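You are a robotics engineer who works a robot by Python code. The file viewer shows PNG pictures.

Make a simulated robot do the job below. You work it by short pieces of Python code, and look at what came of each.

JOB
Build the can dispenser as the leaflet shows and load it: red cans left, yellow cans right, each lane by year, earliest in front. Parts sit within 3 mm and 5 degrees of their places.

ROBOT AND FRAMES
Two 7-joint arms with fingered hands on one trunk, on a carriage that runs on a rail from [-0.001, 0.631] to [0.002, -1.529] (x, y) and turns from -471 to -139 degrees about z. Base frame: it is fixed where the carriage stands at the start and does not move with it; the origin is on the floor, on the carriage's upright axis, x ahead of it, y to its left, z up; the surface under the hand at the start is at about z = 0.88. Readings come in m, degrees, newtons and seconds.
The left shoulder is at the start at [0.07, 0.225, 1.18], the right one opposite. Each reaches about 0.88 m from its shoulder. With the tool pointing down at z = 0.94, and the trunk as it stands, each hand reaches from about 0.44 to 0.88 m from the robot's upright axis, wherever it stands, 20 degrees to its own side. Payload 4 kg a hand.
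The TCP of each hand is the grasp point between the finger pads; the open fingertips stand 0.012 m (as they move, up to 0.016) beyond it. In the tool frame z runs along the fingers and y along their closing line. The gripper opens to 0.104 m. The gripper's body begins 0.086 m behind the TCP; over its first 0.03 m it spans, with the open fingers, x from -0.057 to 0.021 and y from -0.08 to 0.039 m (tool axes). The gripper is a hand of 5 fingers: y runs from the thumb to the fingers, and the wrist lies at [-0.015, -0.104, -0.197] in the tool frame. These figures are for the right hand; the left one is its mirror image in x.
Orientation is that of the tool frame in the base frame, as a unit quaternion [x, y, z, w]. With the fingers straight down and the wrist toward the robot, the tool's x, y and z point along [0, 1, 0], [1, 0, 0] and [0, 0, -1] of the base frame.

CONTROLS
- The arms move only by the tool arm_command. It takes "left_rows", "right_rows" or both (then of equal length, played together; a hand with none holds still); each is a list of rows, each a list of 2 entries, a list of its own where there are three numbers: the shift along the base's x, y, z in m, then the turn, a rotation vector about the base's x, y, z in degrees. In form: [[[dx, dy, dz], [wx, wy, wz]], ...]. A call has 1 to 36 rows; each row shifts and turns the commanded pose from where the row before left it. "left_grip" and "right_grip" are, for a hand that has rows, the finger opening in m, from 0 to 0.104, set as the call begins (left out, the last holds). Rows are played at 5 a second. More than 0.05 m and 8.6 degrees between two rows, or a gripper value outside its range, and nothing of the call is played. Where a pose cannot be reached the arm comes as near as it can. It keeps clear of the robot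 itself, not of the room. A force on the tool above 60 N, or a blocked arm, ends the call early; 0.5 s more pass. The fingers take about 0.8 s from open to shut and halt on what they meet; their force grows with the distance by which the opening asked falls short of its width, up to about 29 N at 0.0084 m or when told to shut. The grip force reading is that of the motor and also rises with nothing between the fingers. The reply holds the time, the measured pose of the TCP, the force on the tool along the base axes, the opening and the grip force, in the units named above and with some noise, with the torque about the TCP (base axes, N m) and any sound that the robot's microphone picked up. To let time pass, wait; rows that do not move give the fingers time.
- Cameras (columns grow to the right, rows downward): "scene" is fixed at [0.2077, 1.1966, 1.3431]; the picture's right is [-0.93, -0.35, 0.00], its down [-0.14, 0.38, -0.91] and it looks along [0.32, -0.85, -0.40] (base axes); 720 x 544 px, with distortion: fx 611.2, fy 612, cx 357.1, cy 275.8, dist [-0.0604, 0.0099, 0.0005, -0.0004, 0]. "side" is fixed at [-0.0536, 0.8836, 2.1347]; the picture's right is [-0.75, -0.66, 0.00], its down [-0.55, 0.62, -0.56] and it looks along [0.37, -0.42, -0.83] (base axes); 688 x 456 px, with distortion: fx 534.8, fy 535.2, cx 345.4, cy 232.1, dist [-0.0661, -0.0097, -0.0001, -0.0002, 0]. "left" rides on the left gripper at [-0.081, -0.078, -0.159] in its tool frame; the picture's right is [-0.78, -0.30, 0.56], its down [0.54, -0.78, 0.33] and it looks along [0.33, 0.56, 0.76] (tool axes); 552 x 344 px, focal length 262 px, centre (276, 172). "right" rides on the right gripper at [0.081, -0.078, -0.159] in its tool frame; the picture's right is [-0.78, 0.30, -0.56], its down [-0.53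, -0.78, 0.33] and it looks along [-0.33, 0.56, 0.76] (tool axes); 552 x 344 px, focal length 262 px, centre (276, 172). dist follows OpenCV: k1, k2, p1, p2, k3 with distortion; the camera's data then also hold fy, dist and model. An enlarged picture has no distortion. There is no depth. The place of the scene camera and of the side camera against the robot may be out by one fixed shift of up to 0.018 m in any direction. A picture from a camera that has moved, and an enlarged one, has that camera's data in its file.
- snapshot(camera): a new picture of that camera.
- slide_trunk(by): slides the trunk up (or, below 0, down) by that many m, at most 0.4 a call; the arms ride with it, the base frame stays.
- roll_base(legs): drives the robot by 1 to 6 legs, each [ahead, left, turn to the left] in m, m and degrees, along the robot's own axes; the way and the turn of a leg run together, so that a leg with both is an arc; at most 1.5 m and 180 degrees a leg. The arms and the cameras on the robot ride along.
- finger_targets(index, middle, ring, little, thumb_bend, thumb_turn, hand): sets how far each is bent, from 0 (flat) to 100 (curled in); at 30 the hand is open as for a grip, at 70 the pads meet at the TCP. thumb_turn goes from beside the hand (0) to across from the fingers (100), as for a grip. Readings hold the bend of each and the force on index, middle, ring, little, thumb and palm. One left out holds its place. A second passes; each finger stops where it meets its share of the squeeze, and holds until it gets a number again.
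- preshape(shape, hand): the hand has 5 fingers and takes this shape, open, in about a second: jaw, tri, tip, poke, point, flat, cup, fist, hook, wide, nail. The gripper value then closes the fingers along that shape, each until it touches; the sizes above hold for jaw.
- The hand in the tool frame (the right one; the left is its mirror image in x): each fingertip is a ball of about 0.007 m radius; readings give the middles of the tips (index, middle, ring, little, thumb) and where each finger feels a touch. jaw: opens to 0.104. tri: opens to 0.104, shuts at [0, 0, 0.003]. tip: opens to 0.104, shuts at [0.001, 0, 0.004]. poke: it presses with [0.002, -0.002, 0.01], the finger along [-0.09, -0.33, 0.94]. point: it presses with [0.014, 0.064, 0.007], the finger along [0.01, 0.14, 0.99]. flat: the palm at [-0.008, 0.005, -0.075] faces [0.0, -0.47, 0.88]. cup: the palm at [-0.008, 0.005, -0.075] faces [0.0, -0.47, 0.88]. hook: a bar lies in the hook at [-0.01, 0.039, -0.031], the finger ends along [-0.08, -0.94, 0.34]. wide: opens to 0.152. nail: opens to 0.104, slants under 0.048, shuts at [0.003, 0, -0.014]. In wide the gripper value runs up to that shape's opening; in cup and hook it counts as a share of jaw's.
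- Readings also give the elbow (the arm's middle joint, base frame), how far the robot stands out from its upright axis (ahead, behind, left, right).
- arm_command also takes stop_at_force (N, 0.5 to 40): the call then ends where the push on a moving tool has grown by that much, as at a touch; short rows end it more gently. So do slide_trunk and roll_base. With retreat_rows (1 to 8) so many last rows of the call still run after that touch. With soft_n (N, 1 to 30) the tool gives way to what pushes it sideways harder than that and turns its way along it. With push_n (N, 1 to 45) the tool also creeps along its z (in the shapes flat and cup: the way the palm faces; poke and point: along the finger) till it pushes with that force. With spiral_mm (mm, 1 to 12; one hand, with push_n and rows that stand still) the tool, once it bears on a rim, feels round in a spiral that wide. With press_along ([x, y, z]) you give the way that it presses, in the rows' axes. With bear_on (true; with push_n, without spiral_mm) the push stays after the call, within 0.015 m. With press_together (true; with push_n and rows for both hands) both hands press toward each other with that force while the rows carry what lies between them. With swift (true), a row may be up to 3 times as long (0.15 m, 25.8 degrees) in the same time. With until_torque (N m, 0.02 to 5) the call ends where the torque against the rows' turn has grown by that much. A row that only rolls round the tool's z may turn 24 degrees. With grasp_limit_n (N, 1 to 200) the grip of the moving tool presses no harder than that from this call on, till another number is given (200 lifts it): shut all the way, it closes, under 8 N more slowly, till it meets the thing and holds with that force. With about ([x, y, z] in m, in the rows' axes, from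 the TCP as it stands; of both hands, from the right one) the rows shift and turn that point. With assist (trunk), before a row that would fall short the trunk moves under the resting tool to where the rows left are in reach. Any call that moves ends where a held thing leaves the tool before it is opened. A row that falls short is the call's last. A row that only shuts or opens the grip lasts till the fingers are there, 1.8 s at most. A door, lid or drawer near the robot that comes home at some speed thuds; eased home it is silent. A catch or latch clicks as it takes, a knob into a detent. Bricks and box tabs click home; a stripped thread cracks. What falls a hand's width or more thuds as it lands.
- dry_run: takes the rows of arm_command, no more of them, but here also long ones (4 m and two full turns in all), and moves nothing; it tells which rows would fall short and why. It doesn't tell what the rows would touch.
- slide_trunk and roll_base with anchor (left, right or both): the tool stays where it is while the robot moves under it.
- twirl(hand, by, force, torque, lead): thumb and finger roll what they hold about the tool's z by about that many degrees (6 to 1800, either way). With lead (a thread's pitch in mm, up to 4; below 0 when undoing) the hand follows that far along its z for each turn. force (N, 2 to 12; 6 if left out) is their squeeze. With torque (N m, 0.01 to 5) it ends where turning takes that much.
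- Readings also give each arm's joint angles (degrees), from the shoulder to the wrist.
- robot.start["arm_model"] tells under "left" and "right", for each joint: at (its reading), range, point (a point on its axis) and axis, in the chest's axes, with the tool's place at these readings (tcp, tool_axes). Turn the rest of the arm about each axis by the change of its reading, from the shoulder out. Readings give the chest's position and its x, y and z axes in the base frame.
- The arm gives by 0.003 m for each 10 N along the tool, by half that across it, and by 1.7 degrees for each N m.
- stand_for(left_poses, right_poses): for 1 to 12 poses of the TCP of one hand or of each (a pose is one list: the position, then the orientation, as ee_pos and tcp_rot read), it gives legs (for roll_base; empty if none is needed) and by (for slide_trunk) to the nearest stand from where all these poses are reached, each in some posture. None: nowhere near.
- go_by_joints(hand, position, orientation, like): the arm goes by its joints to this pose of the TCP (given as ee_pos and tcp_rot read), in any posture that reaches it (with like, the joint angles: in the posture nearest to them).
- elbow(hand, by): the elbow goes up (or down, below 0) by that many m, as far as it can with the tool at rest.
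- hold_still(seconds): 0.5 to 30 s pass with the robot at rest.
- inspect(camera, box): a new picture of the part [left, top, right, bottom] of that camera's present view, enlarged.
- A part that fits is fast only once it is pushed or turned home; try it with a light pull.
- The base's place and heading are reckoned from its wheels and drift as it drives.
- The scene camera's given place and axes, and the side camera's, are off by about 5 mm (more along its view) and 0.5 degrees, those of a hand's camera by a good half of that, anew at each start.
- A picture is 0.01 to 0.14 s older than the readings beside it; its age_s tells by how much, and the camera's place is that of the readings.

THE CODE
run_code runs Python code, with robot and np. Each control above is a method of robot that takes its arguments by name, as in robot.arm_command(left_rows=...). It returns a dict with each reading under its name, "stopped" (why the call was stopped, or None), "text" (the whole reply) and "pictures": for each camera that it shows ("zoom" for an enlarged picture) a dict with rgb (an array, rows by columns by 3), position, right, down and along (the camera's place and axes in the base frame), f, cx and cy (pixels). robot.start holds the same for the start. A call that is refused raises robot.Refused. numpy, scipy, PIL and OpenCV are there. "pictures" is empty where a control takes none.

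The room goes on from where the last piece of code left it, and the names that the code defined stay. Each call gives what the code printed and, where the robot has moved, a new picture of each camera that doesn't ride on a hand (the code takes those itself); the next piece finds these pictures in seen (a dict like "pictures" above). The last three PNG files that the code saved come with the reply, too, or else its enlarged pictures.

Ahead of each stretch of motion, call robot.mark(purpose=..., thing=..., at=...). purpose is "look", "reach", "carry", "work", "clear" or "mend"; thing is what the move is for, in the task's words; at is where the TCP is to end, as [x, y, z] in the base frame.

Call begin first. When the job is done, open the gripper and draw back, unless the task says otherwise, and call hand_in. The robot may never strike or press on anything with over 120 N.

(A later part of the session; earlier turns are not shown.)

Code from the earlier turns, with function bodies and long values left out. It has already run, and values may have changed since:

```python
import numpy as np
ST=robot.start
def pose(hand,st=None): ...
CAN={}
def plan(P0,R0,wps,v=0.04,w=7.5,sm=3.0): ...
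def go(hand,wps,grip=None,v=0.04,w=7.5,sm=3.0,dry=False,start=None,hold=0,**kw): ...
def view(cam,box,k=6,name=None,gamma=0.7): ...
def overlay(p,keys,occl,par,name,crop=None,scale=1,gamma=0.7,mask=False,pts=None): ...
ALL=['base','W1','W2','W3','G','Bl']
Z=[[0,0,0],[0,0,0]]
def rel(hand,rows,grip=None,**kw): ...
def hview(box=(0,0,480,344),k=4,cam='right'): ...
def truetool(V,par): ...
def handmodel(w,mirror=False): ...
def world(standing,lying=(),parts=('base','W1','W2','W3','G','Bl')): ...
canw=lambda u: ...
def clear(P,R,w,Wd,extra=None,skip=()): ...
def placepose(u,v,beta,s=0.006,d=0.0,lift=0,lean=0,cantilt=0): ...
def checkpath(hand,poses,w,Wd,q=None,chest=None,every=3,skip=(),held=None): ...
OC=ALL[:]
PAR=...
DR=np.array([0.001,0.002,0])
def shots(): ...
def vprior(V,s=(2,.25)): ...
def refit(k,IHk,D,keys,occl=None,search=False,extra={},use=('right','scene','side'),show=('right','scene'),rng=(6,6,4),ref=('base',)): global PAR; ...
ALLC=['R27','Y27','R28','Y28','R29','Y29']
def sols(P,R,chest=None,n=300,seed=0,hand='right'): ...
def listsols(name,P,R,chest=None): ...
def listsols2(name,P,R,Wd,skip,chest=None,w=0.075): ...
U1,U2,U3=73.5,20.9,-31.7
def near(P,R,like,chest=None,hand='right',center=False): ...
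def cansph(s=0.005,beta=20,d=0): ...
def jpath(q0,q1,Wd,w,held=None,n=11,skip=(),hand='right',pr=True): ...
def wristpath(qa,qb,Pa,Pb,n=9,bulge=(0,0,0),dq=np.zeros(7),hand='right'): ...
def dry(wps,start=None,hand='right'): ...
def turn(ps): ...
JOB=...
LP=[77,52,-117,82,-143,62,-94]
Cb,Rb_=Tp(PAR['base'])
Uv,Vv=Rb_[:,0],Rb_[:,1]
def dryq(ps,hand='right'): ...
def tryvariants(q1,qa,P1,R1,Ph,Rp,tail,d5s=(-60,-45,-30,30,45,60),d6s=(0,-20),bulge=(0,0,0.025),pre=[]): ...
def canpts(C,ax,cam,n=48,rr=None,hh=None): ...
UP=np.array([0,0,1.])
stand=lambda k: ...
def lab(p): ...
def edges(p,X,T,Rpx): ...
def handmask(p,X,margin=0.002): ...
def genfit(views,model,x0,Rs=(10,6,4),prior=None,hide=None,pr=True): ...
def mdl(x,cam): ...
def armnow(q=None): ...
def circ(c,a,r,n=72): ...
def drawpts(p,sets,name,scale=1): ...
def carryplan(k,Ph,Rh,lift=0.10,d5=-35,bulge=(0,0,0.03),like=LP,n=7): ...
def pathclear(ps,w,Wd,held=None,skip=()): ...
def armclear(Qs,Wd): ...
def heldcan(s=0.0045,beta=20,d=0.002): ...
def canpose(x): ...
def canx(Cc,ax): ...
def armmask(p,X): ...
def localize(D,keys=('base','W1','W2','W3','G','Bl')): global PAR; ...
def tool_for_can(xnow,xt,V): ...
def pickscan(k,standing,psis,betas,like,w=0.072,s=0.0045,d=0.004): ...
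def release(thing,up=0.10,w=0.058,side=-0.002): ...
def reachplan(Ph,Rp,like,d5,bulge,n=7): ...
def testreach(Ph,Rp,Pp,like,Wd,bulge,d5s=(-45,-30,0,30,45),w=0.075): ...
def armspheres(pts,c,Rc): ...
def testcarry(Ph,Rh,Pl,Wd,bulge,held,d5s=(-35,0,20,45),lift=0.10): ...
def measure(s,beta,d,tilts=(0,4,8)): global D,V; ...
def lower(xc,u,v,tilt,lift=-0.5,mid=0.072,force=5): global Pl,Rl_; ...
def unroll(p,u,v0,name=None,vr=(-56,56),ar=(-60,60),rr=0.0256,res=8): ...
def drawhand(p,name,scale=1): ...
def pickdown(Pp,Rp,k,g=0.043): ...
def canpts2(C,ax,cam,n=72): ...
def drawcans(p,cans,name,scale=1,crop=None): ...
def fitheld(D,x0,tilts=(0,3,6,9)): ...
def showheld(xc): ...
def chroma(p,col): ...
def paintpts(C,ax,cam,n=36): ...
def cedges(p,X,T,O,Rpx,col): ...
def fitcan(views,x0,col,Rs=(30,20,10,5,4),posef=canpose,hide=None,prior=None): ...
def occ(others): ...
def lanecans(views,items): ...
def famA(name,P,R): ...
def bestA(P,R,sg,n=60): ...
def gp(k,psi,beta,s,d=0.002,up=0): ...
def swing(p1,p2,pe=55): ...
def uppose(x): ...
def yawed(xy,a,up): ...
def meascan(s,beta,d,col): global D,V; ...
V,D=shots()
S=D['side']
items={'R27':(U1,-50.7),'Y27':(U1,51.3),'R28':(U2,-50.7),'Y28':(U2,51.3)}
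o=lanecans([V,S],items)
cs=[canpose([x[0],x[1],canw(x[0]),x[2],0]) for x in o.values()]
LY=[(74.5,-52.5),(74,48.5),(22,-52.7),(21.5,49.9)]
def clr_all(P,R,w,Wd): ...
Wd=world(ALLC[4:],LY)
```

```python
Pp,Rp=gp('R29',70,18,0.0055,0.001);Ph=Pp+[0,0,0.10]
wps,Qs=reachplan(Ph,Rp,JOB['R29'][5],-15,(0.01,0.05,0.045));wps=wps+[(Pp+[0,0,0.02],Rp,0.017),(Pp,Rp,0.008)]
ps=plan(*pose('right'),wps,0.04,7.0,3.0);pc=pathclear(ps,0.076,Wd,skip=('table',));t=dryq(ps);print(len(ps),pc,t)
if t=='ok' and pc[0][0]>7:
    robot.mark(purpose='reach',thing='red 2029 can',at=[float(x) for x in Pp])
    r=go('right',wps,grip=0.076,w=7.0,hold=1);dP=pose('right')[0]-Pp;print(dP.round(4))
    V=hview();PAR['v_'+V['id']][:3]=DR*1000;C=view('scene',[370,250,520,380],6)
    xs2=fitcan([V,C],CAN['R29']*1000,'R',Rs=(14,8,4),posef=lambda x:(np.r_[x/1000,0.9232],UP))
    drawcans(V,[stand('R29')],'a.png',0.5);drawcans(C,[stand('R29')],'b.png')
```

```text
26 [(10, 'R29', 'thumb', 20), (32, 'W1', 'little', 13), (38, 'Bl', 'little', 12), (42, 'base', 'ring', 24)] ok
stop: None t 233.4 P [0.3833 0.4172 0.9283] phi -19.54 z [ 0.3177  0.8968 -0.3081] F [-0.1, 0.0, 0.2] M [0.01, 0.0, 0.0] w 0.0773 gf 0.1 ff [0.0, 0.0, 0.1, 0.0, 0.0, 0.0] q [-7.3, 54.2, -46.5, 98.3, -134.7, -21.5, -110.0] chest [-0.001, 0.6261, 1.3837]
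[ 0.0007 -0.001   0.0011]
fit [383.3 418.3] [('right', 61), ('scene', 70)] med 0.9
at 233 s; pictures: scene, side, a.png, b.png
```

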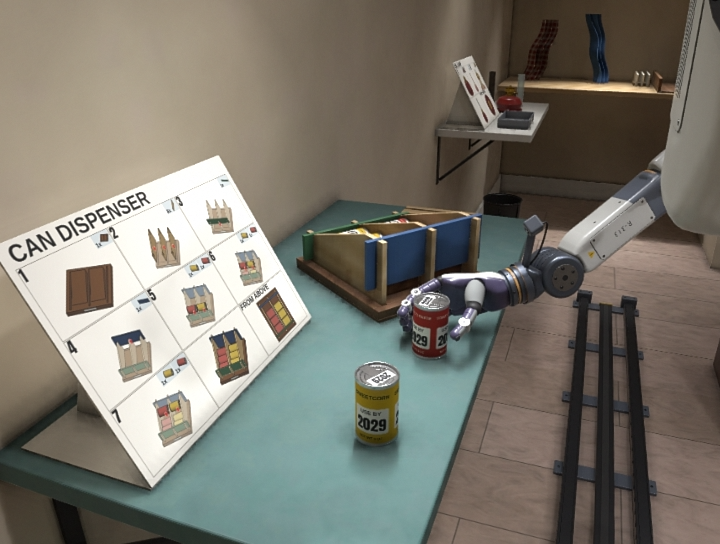

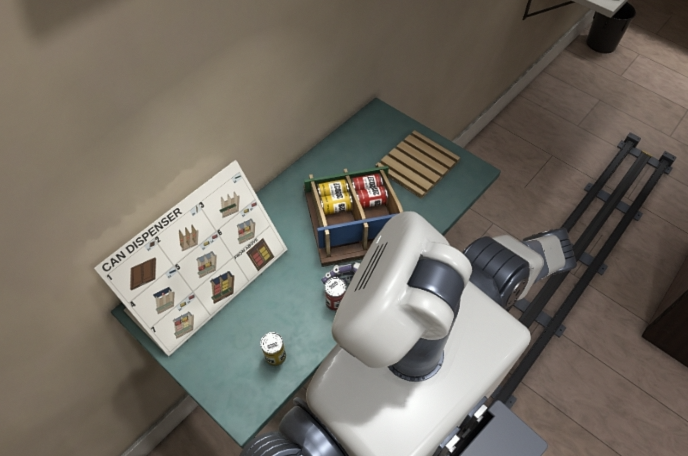

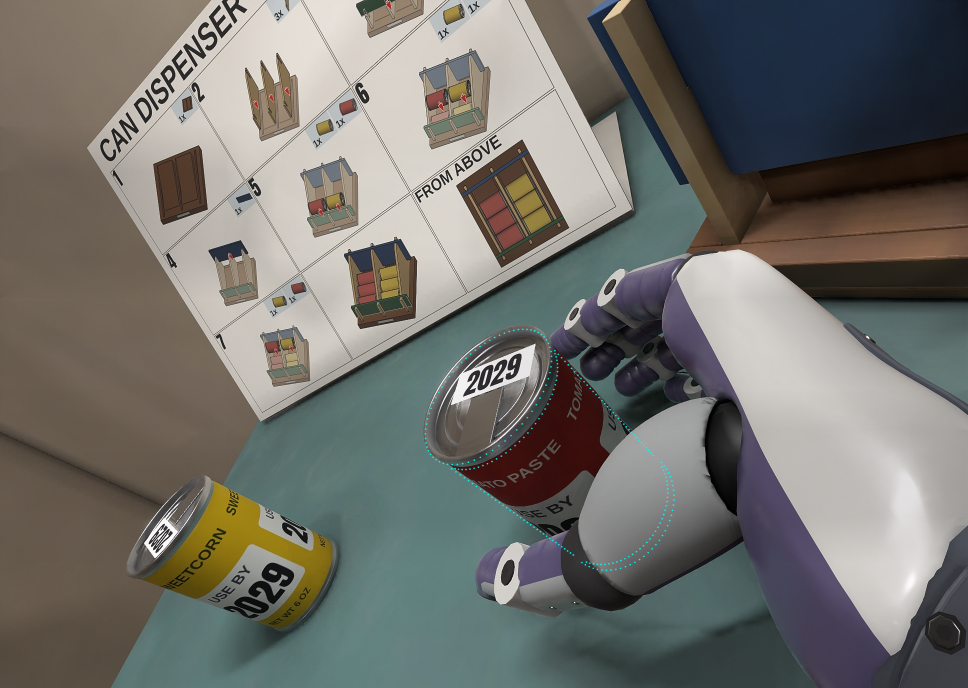

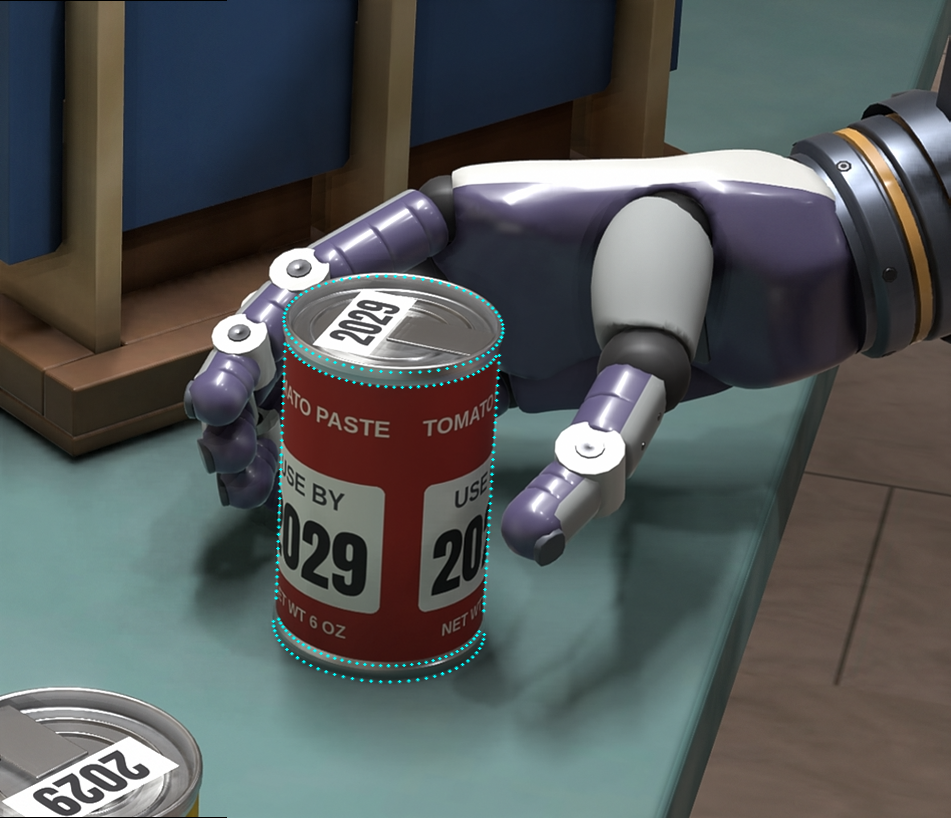

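```python
r=rel('right',[Z,Z],grip=0.040);print(np.array(ST['right_fingertips']).round(4))
Pl,Rl_=placepose(-48,-50.7,20.5,0.005,0.0,lift=12,lean=4);Pl=Pl-DR;Ph=Pl+[0,0,0.10]+0.006*Uv;Wd=world(ALLC[5:],LY)
def carryplan(k,Ph,Rh,lift=0.10,d5=-35,bulge=(0,0,0.03),like=LP,n=7):
    P1,R1=pose('right');Pu=P1+[0,0,lift];qu=np.array(ST['right_joint angles'],float)
    for t in np.linspace(0,1,5)[1:]: qu,e,m=near(P1+[0,0,lift*t],R1,qu,center=False)
    qb,e,m=near(Ph,Rh,like,center=True)
    mid,Qs=wristpath(qu,qb,Pu,Ph,n,bulge=bulge,dq=[0,0,0,0,d5,0,-d5])
    return [(P1+[0,0,0.02],R1,0.015),(Pu,R1,0.03)]+mid[1:-1]+[(Ph,Rh)],Qs
testcarry(Ph,Rl_,Pl,Wd,(0.0,0,0.05),cansph(0.005,24,0.0),d5s=(-15,0,15,30),lift=0.125)
```

```text
stop: None t 234.7 P [0.3834 0.4172 0.9285] phi -19.51 z [ 0.3183  0.8968 -0.3074] F [-0.2, 0.0, 1.4] M [-0.04, -0.07, 0.0] w 0.0421 gf 19.9 ff [13.4, 7.7, 3.3, 0.0, 24.0, 0.0] q [-7.4, 54.2, -46.5, 98.4, -134.7, -21.5, -110.1] chest [-0.001, 0.6261, 1.3837]
[[ 0.0057  0.0285  0.0041]
 [-0.0111  0.0296  0.0036]
 [-0.0282  0.0287  0.0004]
 [-0.0425  0.027  -0.0119]
 [ 0.0003 -0.0317  0.003 ]]
-15 105 [(23, 'ok'), (26, 'ok')] [(25, 'W3', 'held', 21), (28, 'W2', 'held', 21), (36, 'Bl', 'held', 15), (61, 'W1', 'middle', 0)] (167, 'W3')
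0 104 [(22, 'ok'), (25, 'ok')] [(25, 'W3', 'held', 20), (28, 'W2', 'held', 20), (37, 'Bl', 'held', 14), (61, 'W1', 'middle', 0)] (167, 'W3')
15 106 [(23, 'ok'), (26, 'ok')] [(25, 'W3', 'held', 21), (28, 'W2', 'held', 21), (37, 'Bl', 'held', 15), (61, 'W1', 'middle', 0)] (167, 'W3')
30 110 [(23, 'ok'), (26, 'ok')] [(25, 'W3', 'held', 21), (28, 'W2', 'held', 21), (36, 'Bl', 'held', 15), (61, 'W1', 'middle', 0)] (167, 'W3')
at 235 s; pictures: scene, side
```

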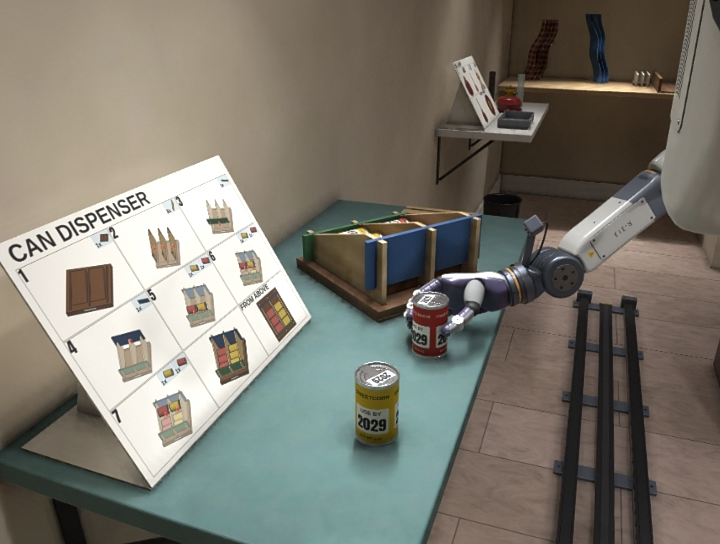

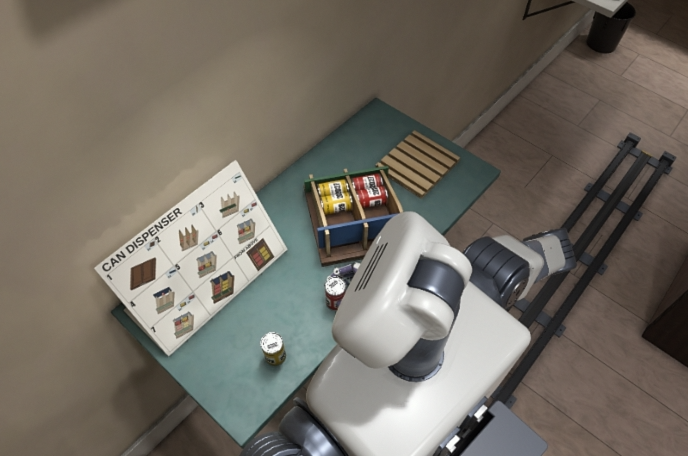

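```python
Ph=Pl+[0,0,0.092]+0.006*Uv
wps,Qs=carryplan(None,Ph,Rl_,lift=0.125,d5=8,bulge=(0.0,0,0.052))
ps=plan(*pose('right'),wps,0.036,6.8,3.0);t=dryq(ps+[(Pl,Rl_)]);pc=pathclear(ps[4:],0.046,Wd,cansph(0.005,24,0.0),('table',));print(len(ps),t,pc)
if t=='ok' and pc[0][0]>14:
    robot.mark(purpose='carry',thing='red 2029 can to the left lane',at=[float(x) for x in Pl])
    r=go('right',wps,v=0.036,w=6.8,hold=1)
    xc=meascan(0.005,18,0.0,'R')
```

```text
24 ok [(19, 'W3', 'held', 19), (21, 'W2', 'held', 19), (32, 'Bl', 'held', 14), (61, 'W1', 'middle', 0)]
stop: None t 240.0 P [0.4616 0.1658 1.0473] phi -36.1 z [-0.2565 -0.2452 -0.9349] F [-1.4, -0.2, -1.4] M [0.01, -0.05, 0.0] w 0.044 gf 14.5 ff [7.6, 5.1, 1.9, 0.0, 14.6, 0.0] q [32.1, 57.5, -41.2, 108.8, -155.4, 97.0, -123.0] chest [-0.001, 0.6275, 1.3834]
right:1979pts med 0.64
v_V89 [-0.02  2.37 -1.21 -0.03  0.15  0.09] +- [0.09 0.1  0.08 0.03 0.02 0.02]
nominal [-41.1 -49.6 146.3   0.2  -2.4]
fit [-43.8 -49.9 146.3  -0.6   1.1] [('right', 62), ('scene', 121), ('side', 37)] med 0.51
at 240 s; pictures: scene, side, a.png, b.png, c.png
```

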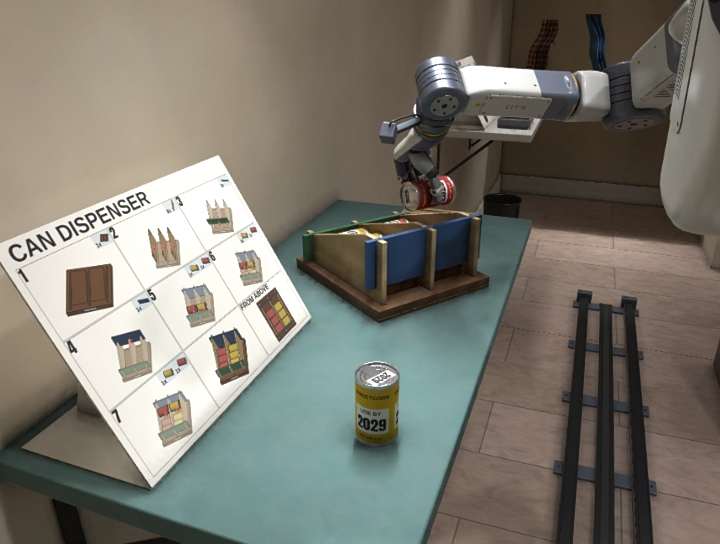

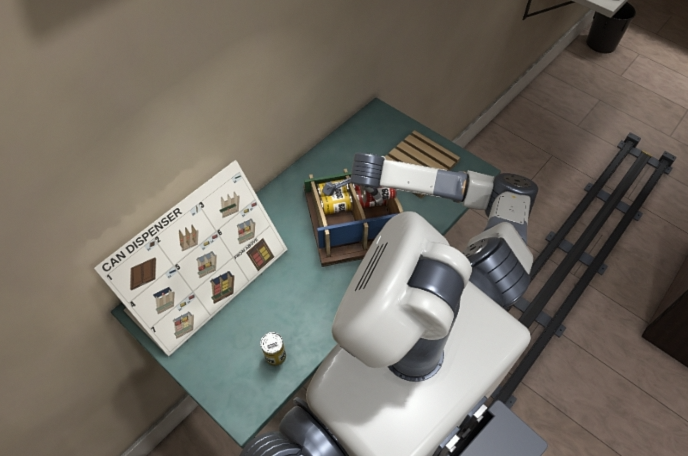

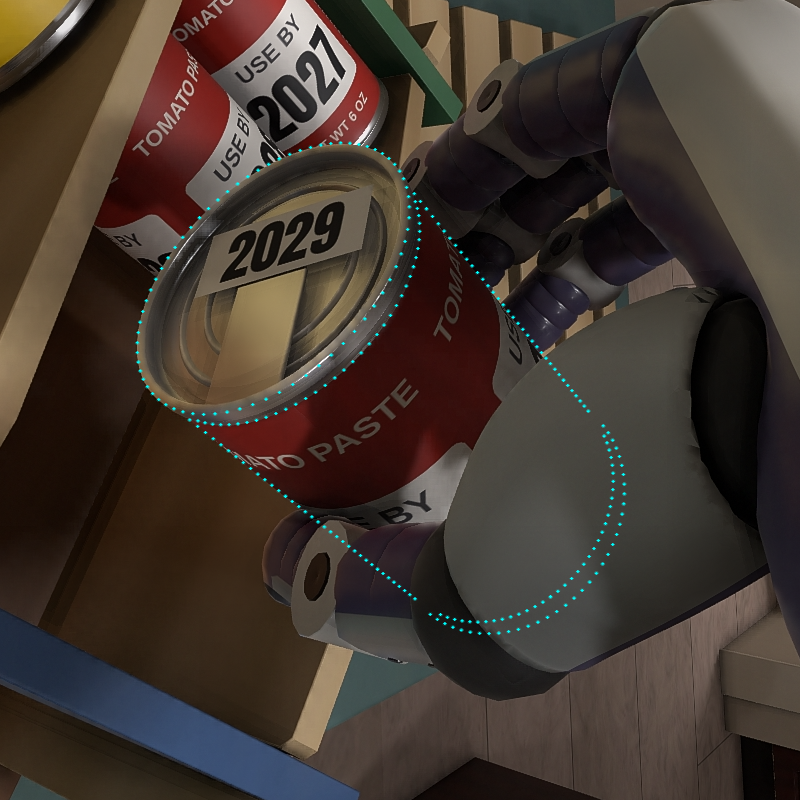

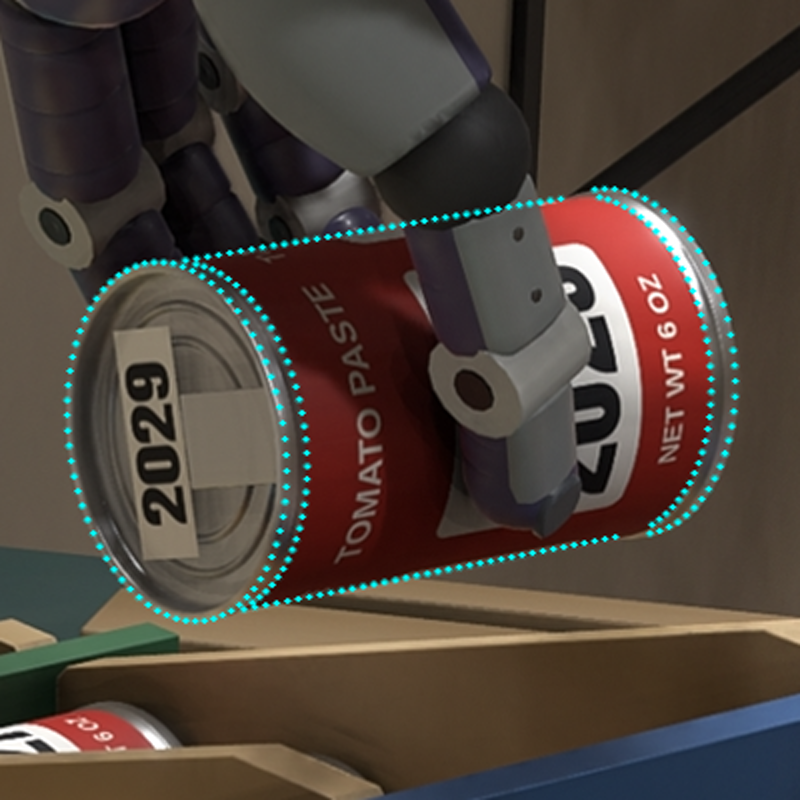

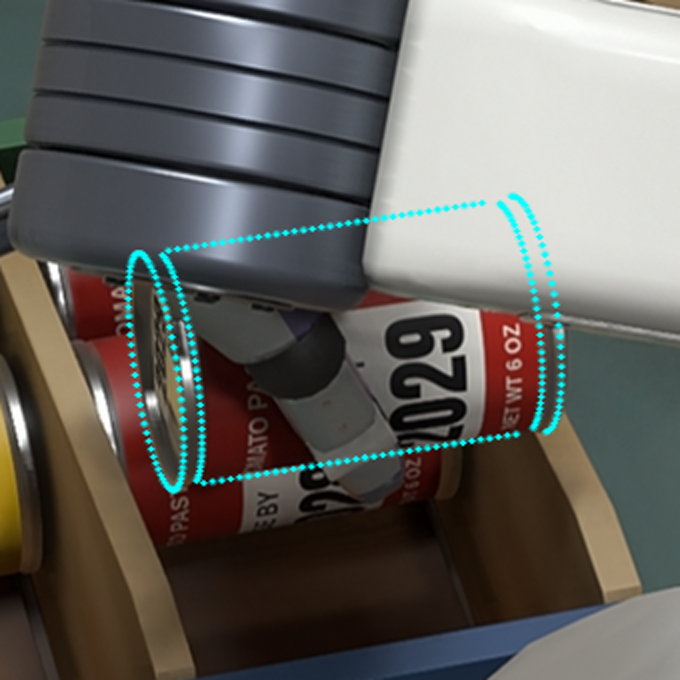

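```python
def opt3(xc,v,can,tilts=(1.5,2.5),lifts=(6,8,10,12),w=0.055):
    for tilt in tilts:
        for lift in lifts:
            best=None
            for u in np.arange(-56,-40,0.5):
                Pl,Rl_,Pw,Rw=tool_for_can(xc,np.array([u,v,canw(u)+lift,0,tilt]),V);c=clr_all(Pw,Rw,w,Wd);m=min(c[can]-0.5,c['Bl']-1)
                if best is None or m>best[0]: best=(m,u,c,clr_all(Pw,Rw,0.044,Wd))
            print(tilt,lift,best[1],{k:round(x,1) for k,x in best[2].items() if x<12},'held',{k:round(x,1) for k,x in best[3].items() if x<12})
opt3(xc,-50.7,'can2')
```

```text
1.5 6 -51.5 {'can2': -0.1, 'W2': 4.2, 'W3': 9.5, 'Bl': 0.7} held {'can2': 3.0, 'W2': 4.2, 'W3': 9.4, 'Bl': 1.5}
1.5 8 -51.0 {'can2': 0.9, 'W2': 5.0, 'W3': 9.5, 'Bl': 1.2} held {'can2': 3.8, 'W2': 5.0, 'W3': 9.4, 'Bl': 2.0}
1.5 10 -50.0 {'can2': 1.5, 'W2': 6.0, 'W3': 9.5, 'Bl': 2.2} held {'can2': 4.3, 'W2': 6.0, 'W3': 9.4, 'Bl': 3.0}
1.5 12 -49.0 {'can2': 2.3, 'W2': 7.0, 'W3': 9.5, 'Bl': 3.2} held {'can2': 4.9, 'W2': 7.0, 'W3': 9.4, 'Bl': 4.0}
2.5 6 -51.5 {'can2': -0.1, 'W2': 5.5, 'W3': 9.1, 'Bl': 0.7} held {'can2': 3.0, 'W2': 5.5, 'W3': 9.0, 'Bl': 1.5}
2.5 8 -51.0 {'can2': 0.9, 'W2': 6.3, 'W3': 9.1, 'Bl': 1.2} held {'can2': 3.8, 'W2': 6.3, 'W3': 9.0, 'Bl': 2.0}
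2.5 10 -50.0 {'can2': 1.5, 'W2': 7.3, 'W3': 9.1, 'Bl': 2.2} held {'can2': 4.3, 'W2': 7.2, 'W3': 9.0, 'Bl': 3.0}
2.5 12 -49.0 {'can2': 2.3, 'W2': 8.3, 'W3': 9.1, 'Bl': 3.2} held {'can2': 4.8, 'W2': 8.3, 'W3': 9.0, 'Bl': 4.0}
at 240 s; pictures: none, as the robot has not moved
```

```python
def lower3(xc,u,v,tilt,lift):
    global Pl,Rl_
    xt=np.array([u,v,canw(u)+lift,0,tilt]);Pl,Rl_,Pw,Rw=tool_for_can(xc,xt,V)
    wps=[(Pl+[0,0,0.08]+0.005*Uv,Rl_,0.005,1.2),(Pl+[0,0,0.02]+0.003*Uv,Rl_,0.005),(Pl,Rl_,0.004)]
    t=dryq(wps);print(t)
    if t!='ok': return None,xt
    r=go('right',wps,v=0.005,w=1.2,sm=1,hold=1,stop_at_force=4);dP=pose('right')[0]-Pl;print('off u,v,w',(Rb_.T@dP*1000).round(1));return r,xt
r,xt=lower3(xc,-49,-50.5,1.5,11)
V,D=shots();localize(D);Pv,Rv=truetool(V,PAR);print({k:round(x,1) for k,x in clr_all(Pv,Rv,0.055,Wd).items()})
drawcans(V,[canpose(xt)],'a.png',0.6);drawcans(D['side'],[canpose(xt)],'b.png');drawcans(D['scene'],[canpose(xt)],'c.png',0.8)
```

```text
ok
stop: None t 244.6 P [0.4564 0.1684 0.9535] phi -35.47 z [-0.2449 -0.2412 -0.9391] F [0.3, 0.2, -0.6] M [-0.03, -0.06, -0.02] w 0.0442 gf 14.0 ff [7.3, 7.2, 1.4, 0.1, 14.1, 0.0] q [26.3, 54.3, -46.5, 101.0, -162.1, 85.7, -117.9] chest [-0.0013, 0.6265, 1.383]
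off u,v,w [-0.5 -0.4 -1.6]
right:1667pts med 0.69
v_V90 [-1.59  0.21 -0.08  0.14 -0.27  0.24] +- [0.08 0.09 0.06 0.03 0.03 0.01]
{'can2': 0.8, 'can3': 34.9, 'base': 23.4, 'W1': 53.5, 'W2': 8.2, 'W3': 7.5, 'Bl': 3.2}
at 245 s; pictures: scene, side, a.png, b.png, c.png
```

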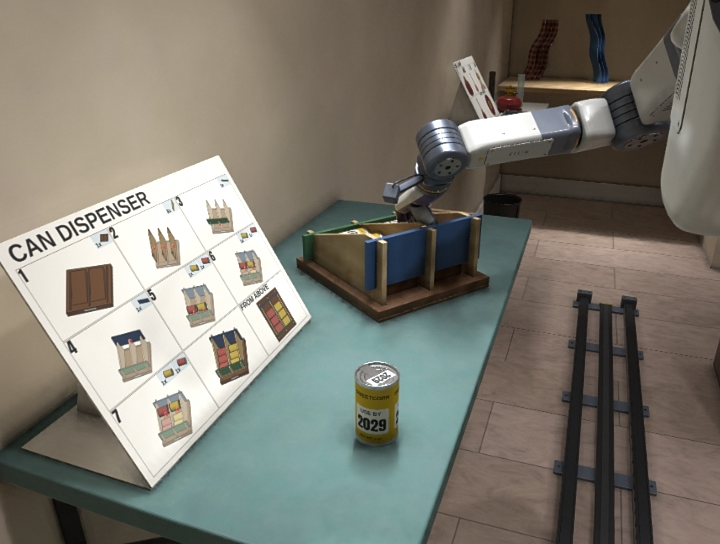

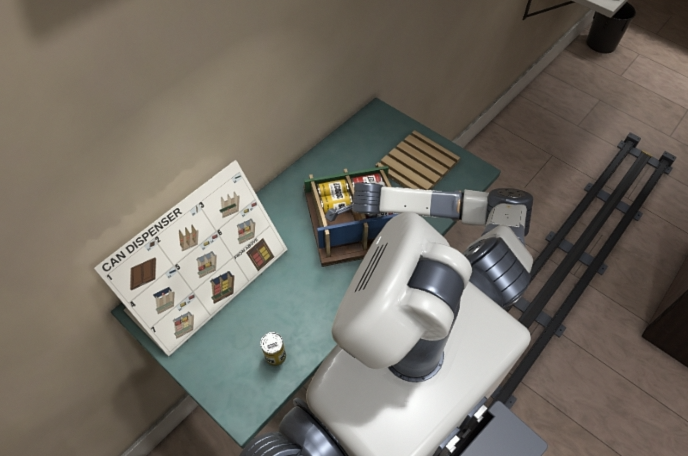

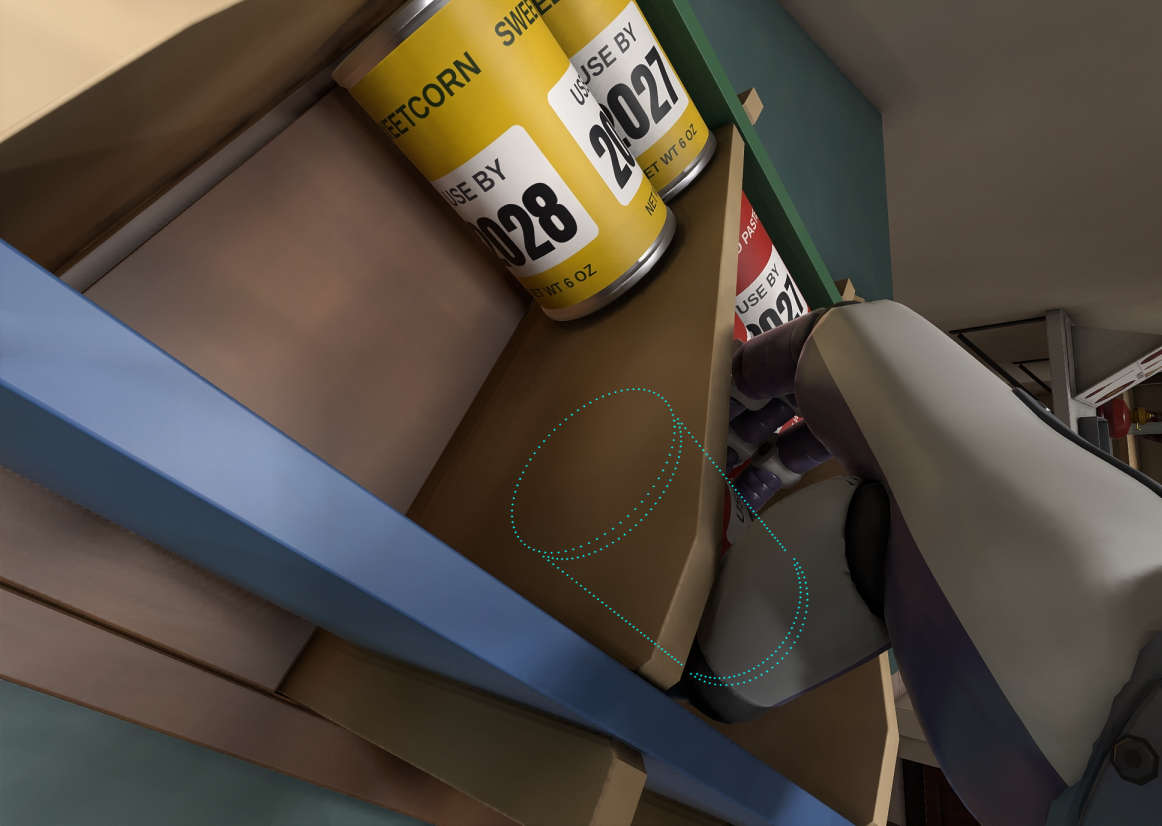

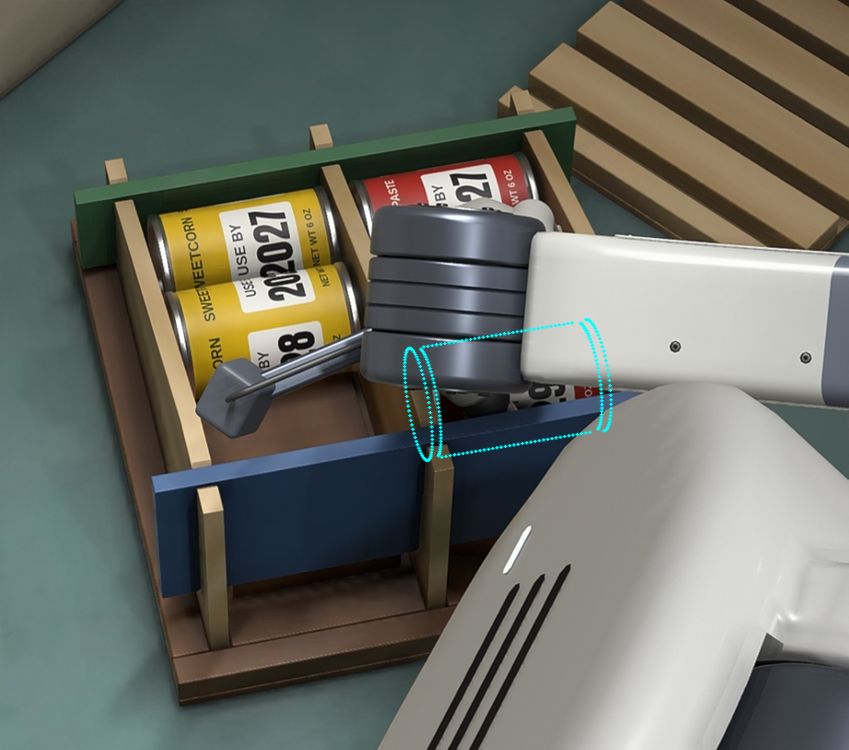

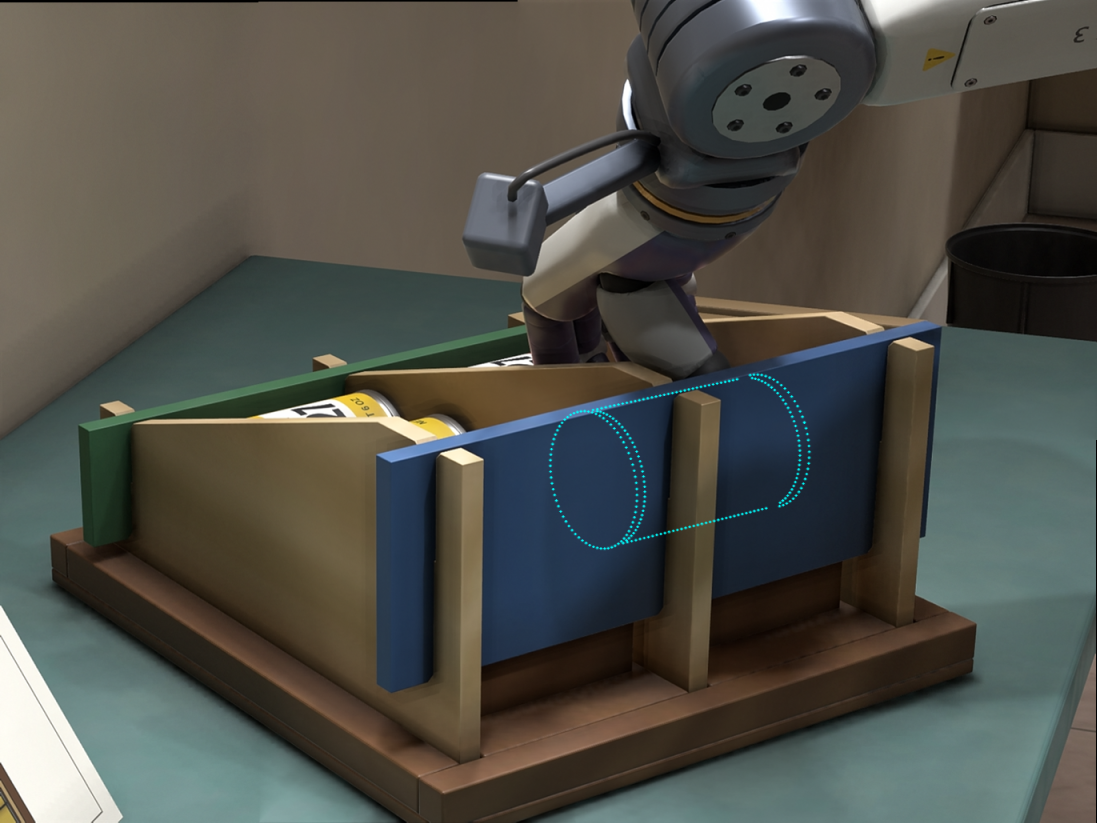

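```python
def release3(thing,w=0.054,up=0.10):
    P0,R0=pose('right');robot.mark(purpose='clear',thing=thing,at=[float(x) for x in P0+[0,0,up]+0.012*Uv])
    r=rel('right',[Z],grip=w);print(np.array(r['right_fingertips']).round(4)[:,1],[l for l in r['text'].split('\n') if 'sound' in l.lower()])
    if r['right_finger forces'][4]>1.2: print('thumb still loaded');return r
    rows=[(np.array([0,0,z])+du*Uv,[0,0,0]) for z,du in((0.006,0.001),(0.012,0.003),(0.018,0.004),(0.022,0.003),(up-0.058,0.001))]
    return rel('right',rows)
r=release3('red 2029 can')
V,D=shots();localize(D);S=D['side']
items['R29']=(-30.5,-50.7)
o=lanecans([V,S],items)
cs=[canpose([x[0],x[1],canw(x[0]),x[2],0]) for x in o.values()]
drawcans(S,cs,'a.png');drawcans(V,cs,'b.png',0.6);overlay(D['scene'],ALL,OC,PAR,'c.png',scale=0.8)
```

```text
stop: None t 245.8 P [0.4561 0.1688 0.9535] phi -35.56 z [-0.2443 -0.2428 -0.9388] F [-1.0, 0.0, 3.4] M [-0.09, -0.11, -0.03] w 0.0548 gf 0.0 ff [0.3, 3.3, 0.1, 0.1, 0.0, 0.0] q [26.2, 54.3, -46.5, 101.1, -162.2, 85.7, -117.7] chest [-0.0015, 0.6267, 1.383]
[ 0.0324  0.0333  0.0336  0.0286 -0.0365] []
stop: None t 247.8 P [0.4664 0.1608 1.0537] phi -35.62 z [-0.2488 -0.2385 -0.9387] F [0.2, 0.8, 0.2] M [-0.02, 0.02, -0.01] w 0.0547 gf 0.0 ff [0.1, 0.0, 0.1, 0.1, 0.1, 0.0] q [33.5, 58.5, -41.3, 108.1, -153.5, 95.7, -123.8] chest [-0.0009, 0.6262, 1.3828]
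right:1931pts med 0.71
v_V91 [ 1.52  2.75 -1.18 -0.15  0.13 -0.11] +- [0.1  0.11 0.08 0.03 0.02 0.02]
R27 fit [ 75.4 -52.1   0.4] [('right', 80), ('side', 7)] med 0.47
Y27 fit [74.7 48.7 -0.4] [('right', 88), ('side', 50)] med 0.83
R28 fit [ 22.  -52.3   0.3] [('right', 44), ('side', 51)] med 0.48
Y28 fit [21.3 50.6  0.2] [('right', 91), ('side', 88)] med 0.47
R29 fit [-31.1 -51.   -0.1] [('right', 50), ('side', 66)] med 0.46
at 248 s; pictures: scene, side, a.png, b.png, c.png
```

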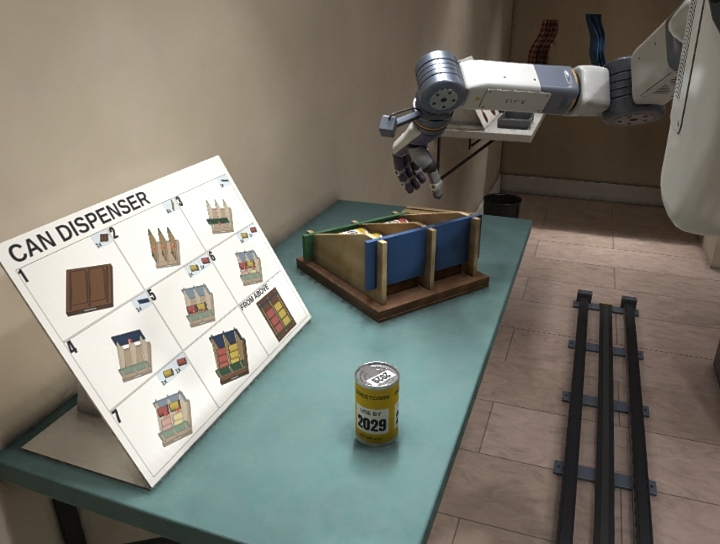

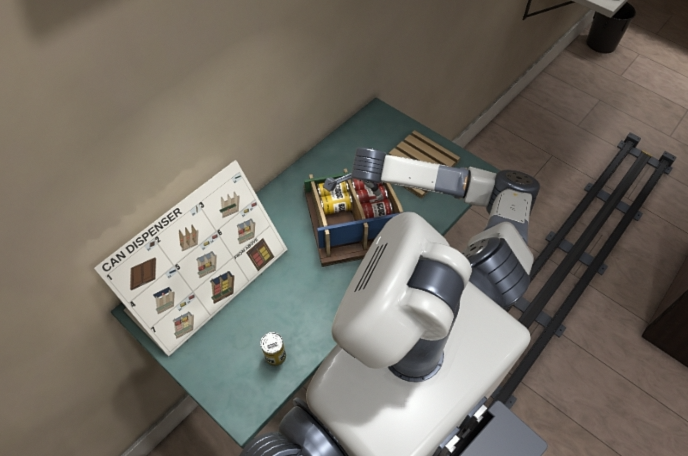

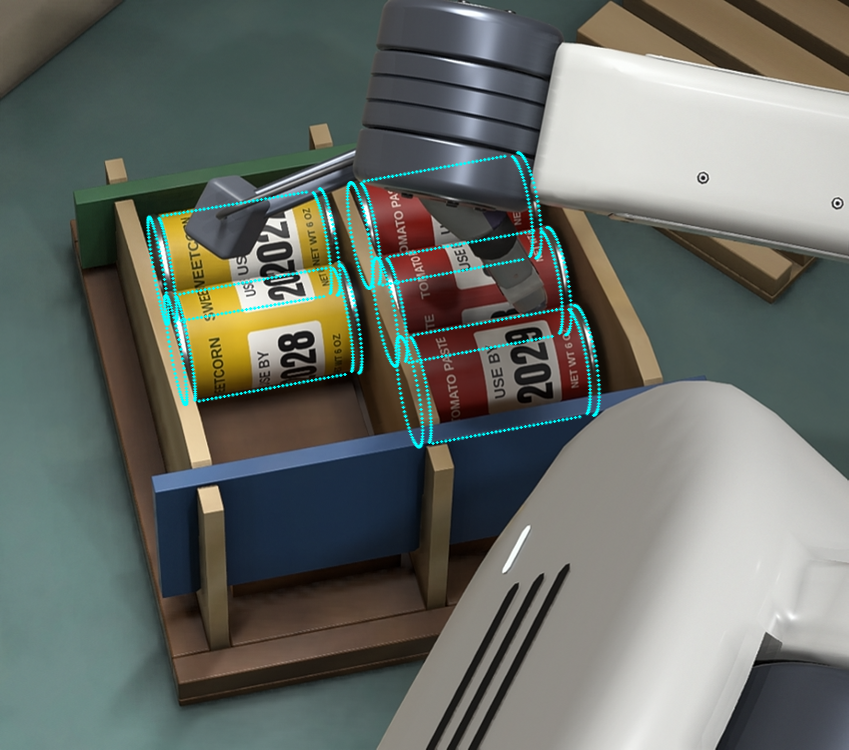

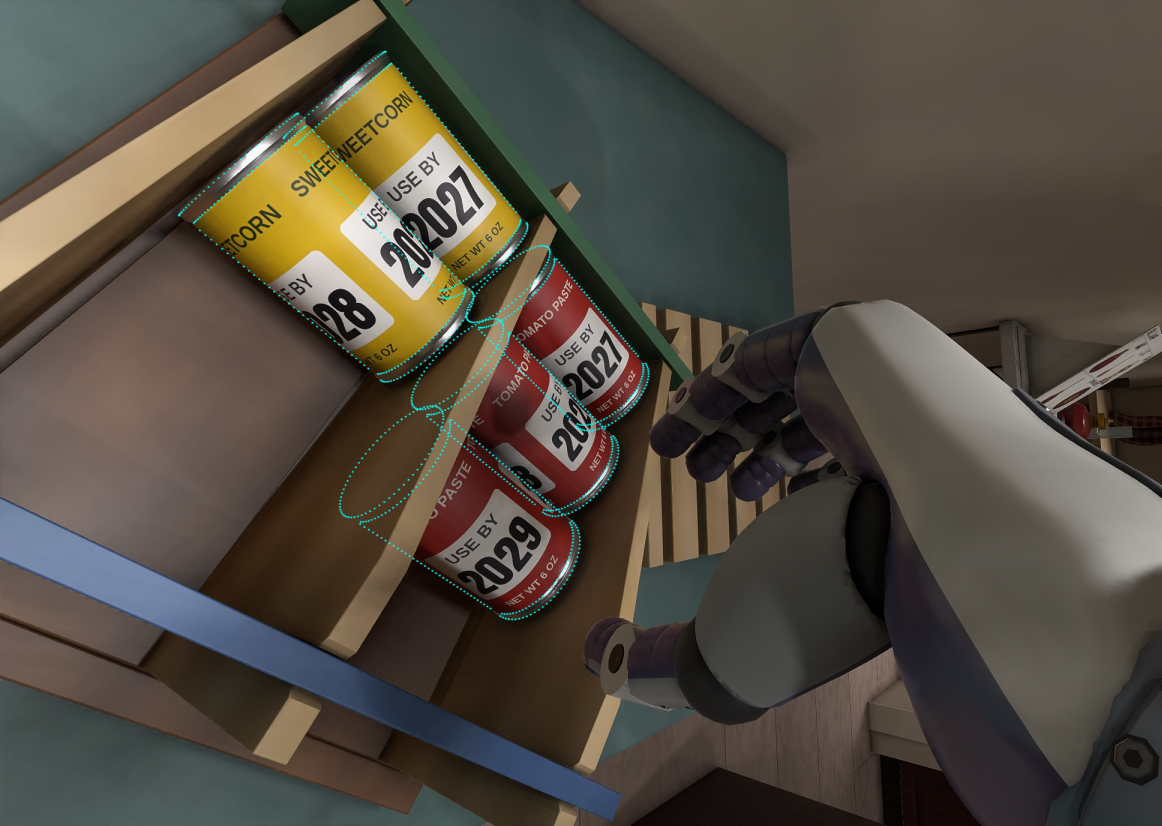

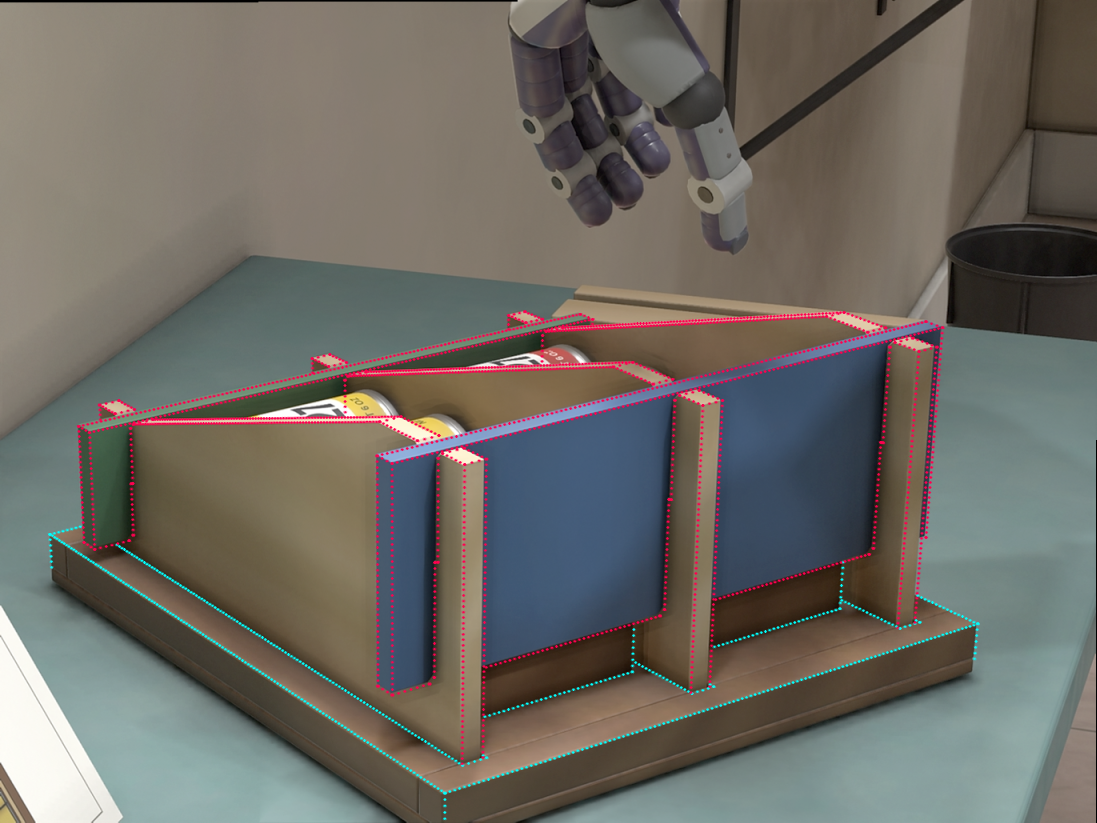

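```python
LY=[(75,-52.2),(74.5,48.6),(22,-52.4),(21.4,50.4),(-31.1,-51)];Wd=world(ALLC[5:],LY)
for psi,like in((80,[-6,25,-48,100,-110,-10,-140]),(92,[10,28,-60,95,-130,-15,-110]),(104,[20,30,-70,90,-130,-20,-100])):
    Pp,Rp=gp('Y29',psi,18,0.0055,0.001);Ph=Pp+[0,0,0.10];print(psi,clear(Pp+DR,Rp,0.076,Wd,skip=('Y29',))[:3],near(Pp,Rp,like,center=True)[0].round(0))
    testreach(Ph,Rp,Pp,like,Wd,(0.01,0.0,0.045),d5s=(-20,0,20))
```

```text
80 [(5.7, 'table', 'little'), (143.6, 'leaflet', 'ring'), (176.8, 'base', 'palm')] [  -4.   27.  -47.   98. -127.   -0. -138.]
-20 112 [(19, '(row 7: joint 5 at its end (1 is at the shoulder'), (22, '(row 9: joint 5 at its end (1 is at the shoulder')] [(31, 'Y29', 'little', 21), (39, 'Bl', 'thumb', 1), (44, 'W2', 'thumb', 3), (61, 'W3', 'thumb', 0)] (164, 'table')
0 119 [(20, 'ok'), (23, 'ok')] [(31, 'Y29', 'little', 22), (40, 'Bl', 'thumb', 0), (49, 'W2', 'thumb', 2), (61, 'W3', 'thumb', 0)] (164, 'table')
20 132 [(21, 'ok'), (25, 'ok')] [(31, 'Y29', 'little', 24), (41, 'Bl', 'thumb', 0), (51, 'W2', 'index', 2), (56, 'W1', 'index', 7)] (164, 'table')
92 [(5.7, 'table', 'little'), (136.9, 'leaflet', 'ring'), (151.0, 'base', 'wrist')] [  21.   38.  -77.   94. -125.  -11. -123.]
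-20 113 [(19, 'ok'), (22, 'ok')] [(31, 'Y29', 'little', 21), (39, 'Bl', 'thumb', 1), (44, 'W2', 'thumb', 3), (61, 'W3', 'thumb', 0)] (157, 'table')
0 115 [(19, 'ok'), (22, 'ok')] [(31, 'Y29', 'little', 21), (40, 'Bl', 'thumb', 0), (49, 'W2', 'thumb', 2), (61, 'W3', 'thumb', 0)] (157, 'table')
20 122 [(20, 'ok'), (24, 'ok')] [(31, 'Y29', 'little', 23), (41, 'Bl', 'thumb', 0), (50, 'W2', 'index', 3), (56, 'W1', 'index', 7)] (157, 'table')
104 [(5.7, 'table', 'little'), (108.7, 'W1', 'wrist'), (110.8, 'base', 'wrist')] [  45.   36. -105.   88. -129.  -23. -104.]
-20 115 [(19, 'ok'), (22, 'ok')] [(31, 'Y29', 'little', 21), (39, 'Bl', 'thumb', 1), (44, 'W2', 'thumb', 3), (61, 'W3', 'thumb', 0)] (133, 'W2')
0 114 [(19, 'ok'), (22, 'ok')] [(31, 'Y29', 'little', 21), (40, 'Bl', 'thumb', 0), (49, 'W2', 'thumb', 2), (61, 'W3', 'thumb', 0)] (133, 'W2')
20 117 [(19, 'ok'), (23, 'ok')] [(31, 'Y29', 'little', 22), (41, 'Bl', 'thumb', 0), (51, 'W2', 'index', 3), (57, 'W1', 'index', 7)] (133, 'W2')
at 248 s; pictures: scene, side
```

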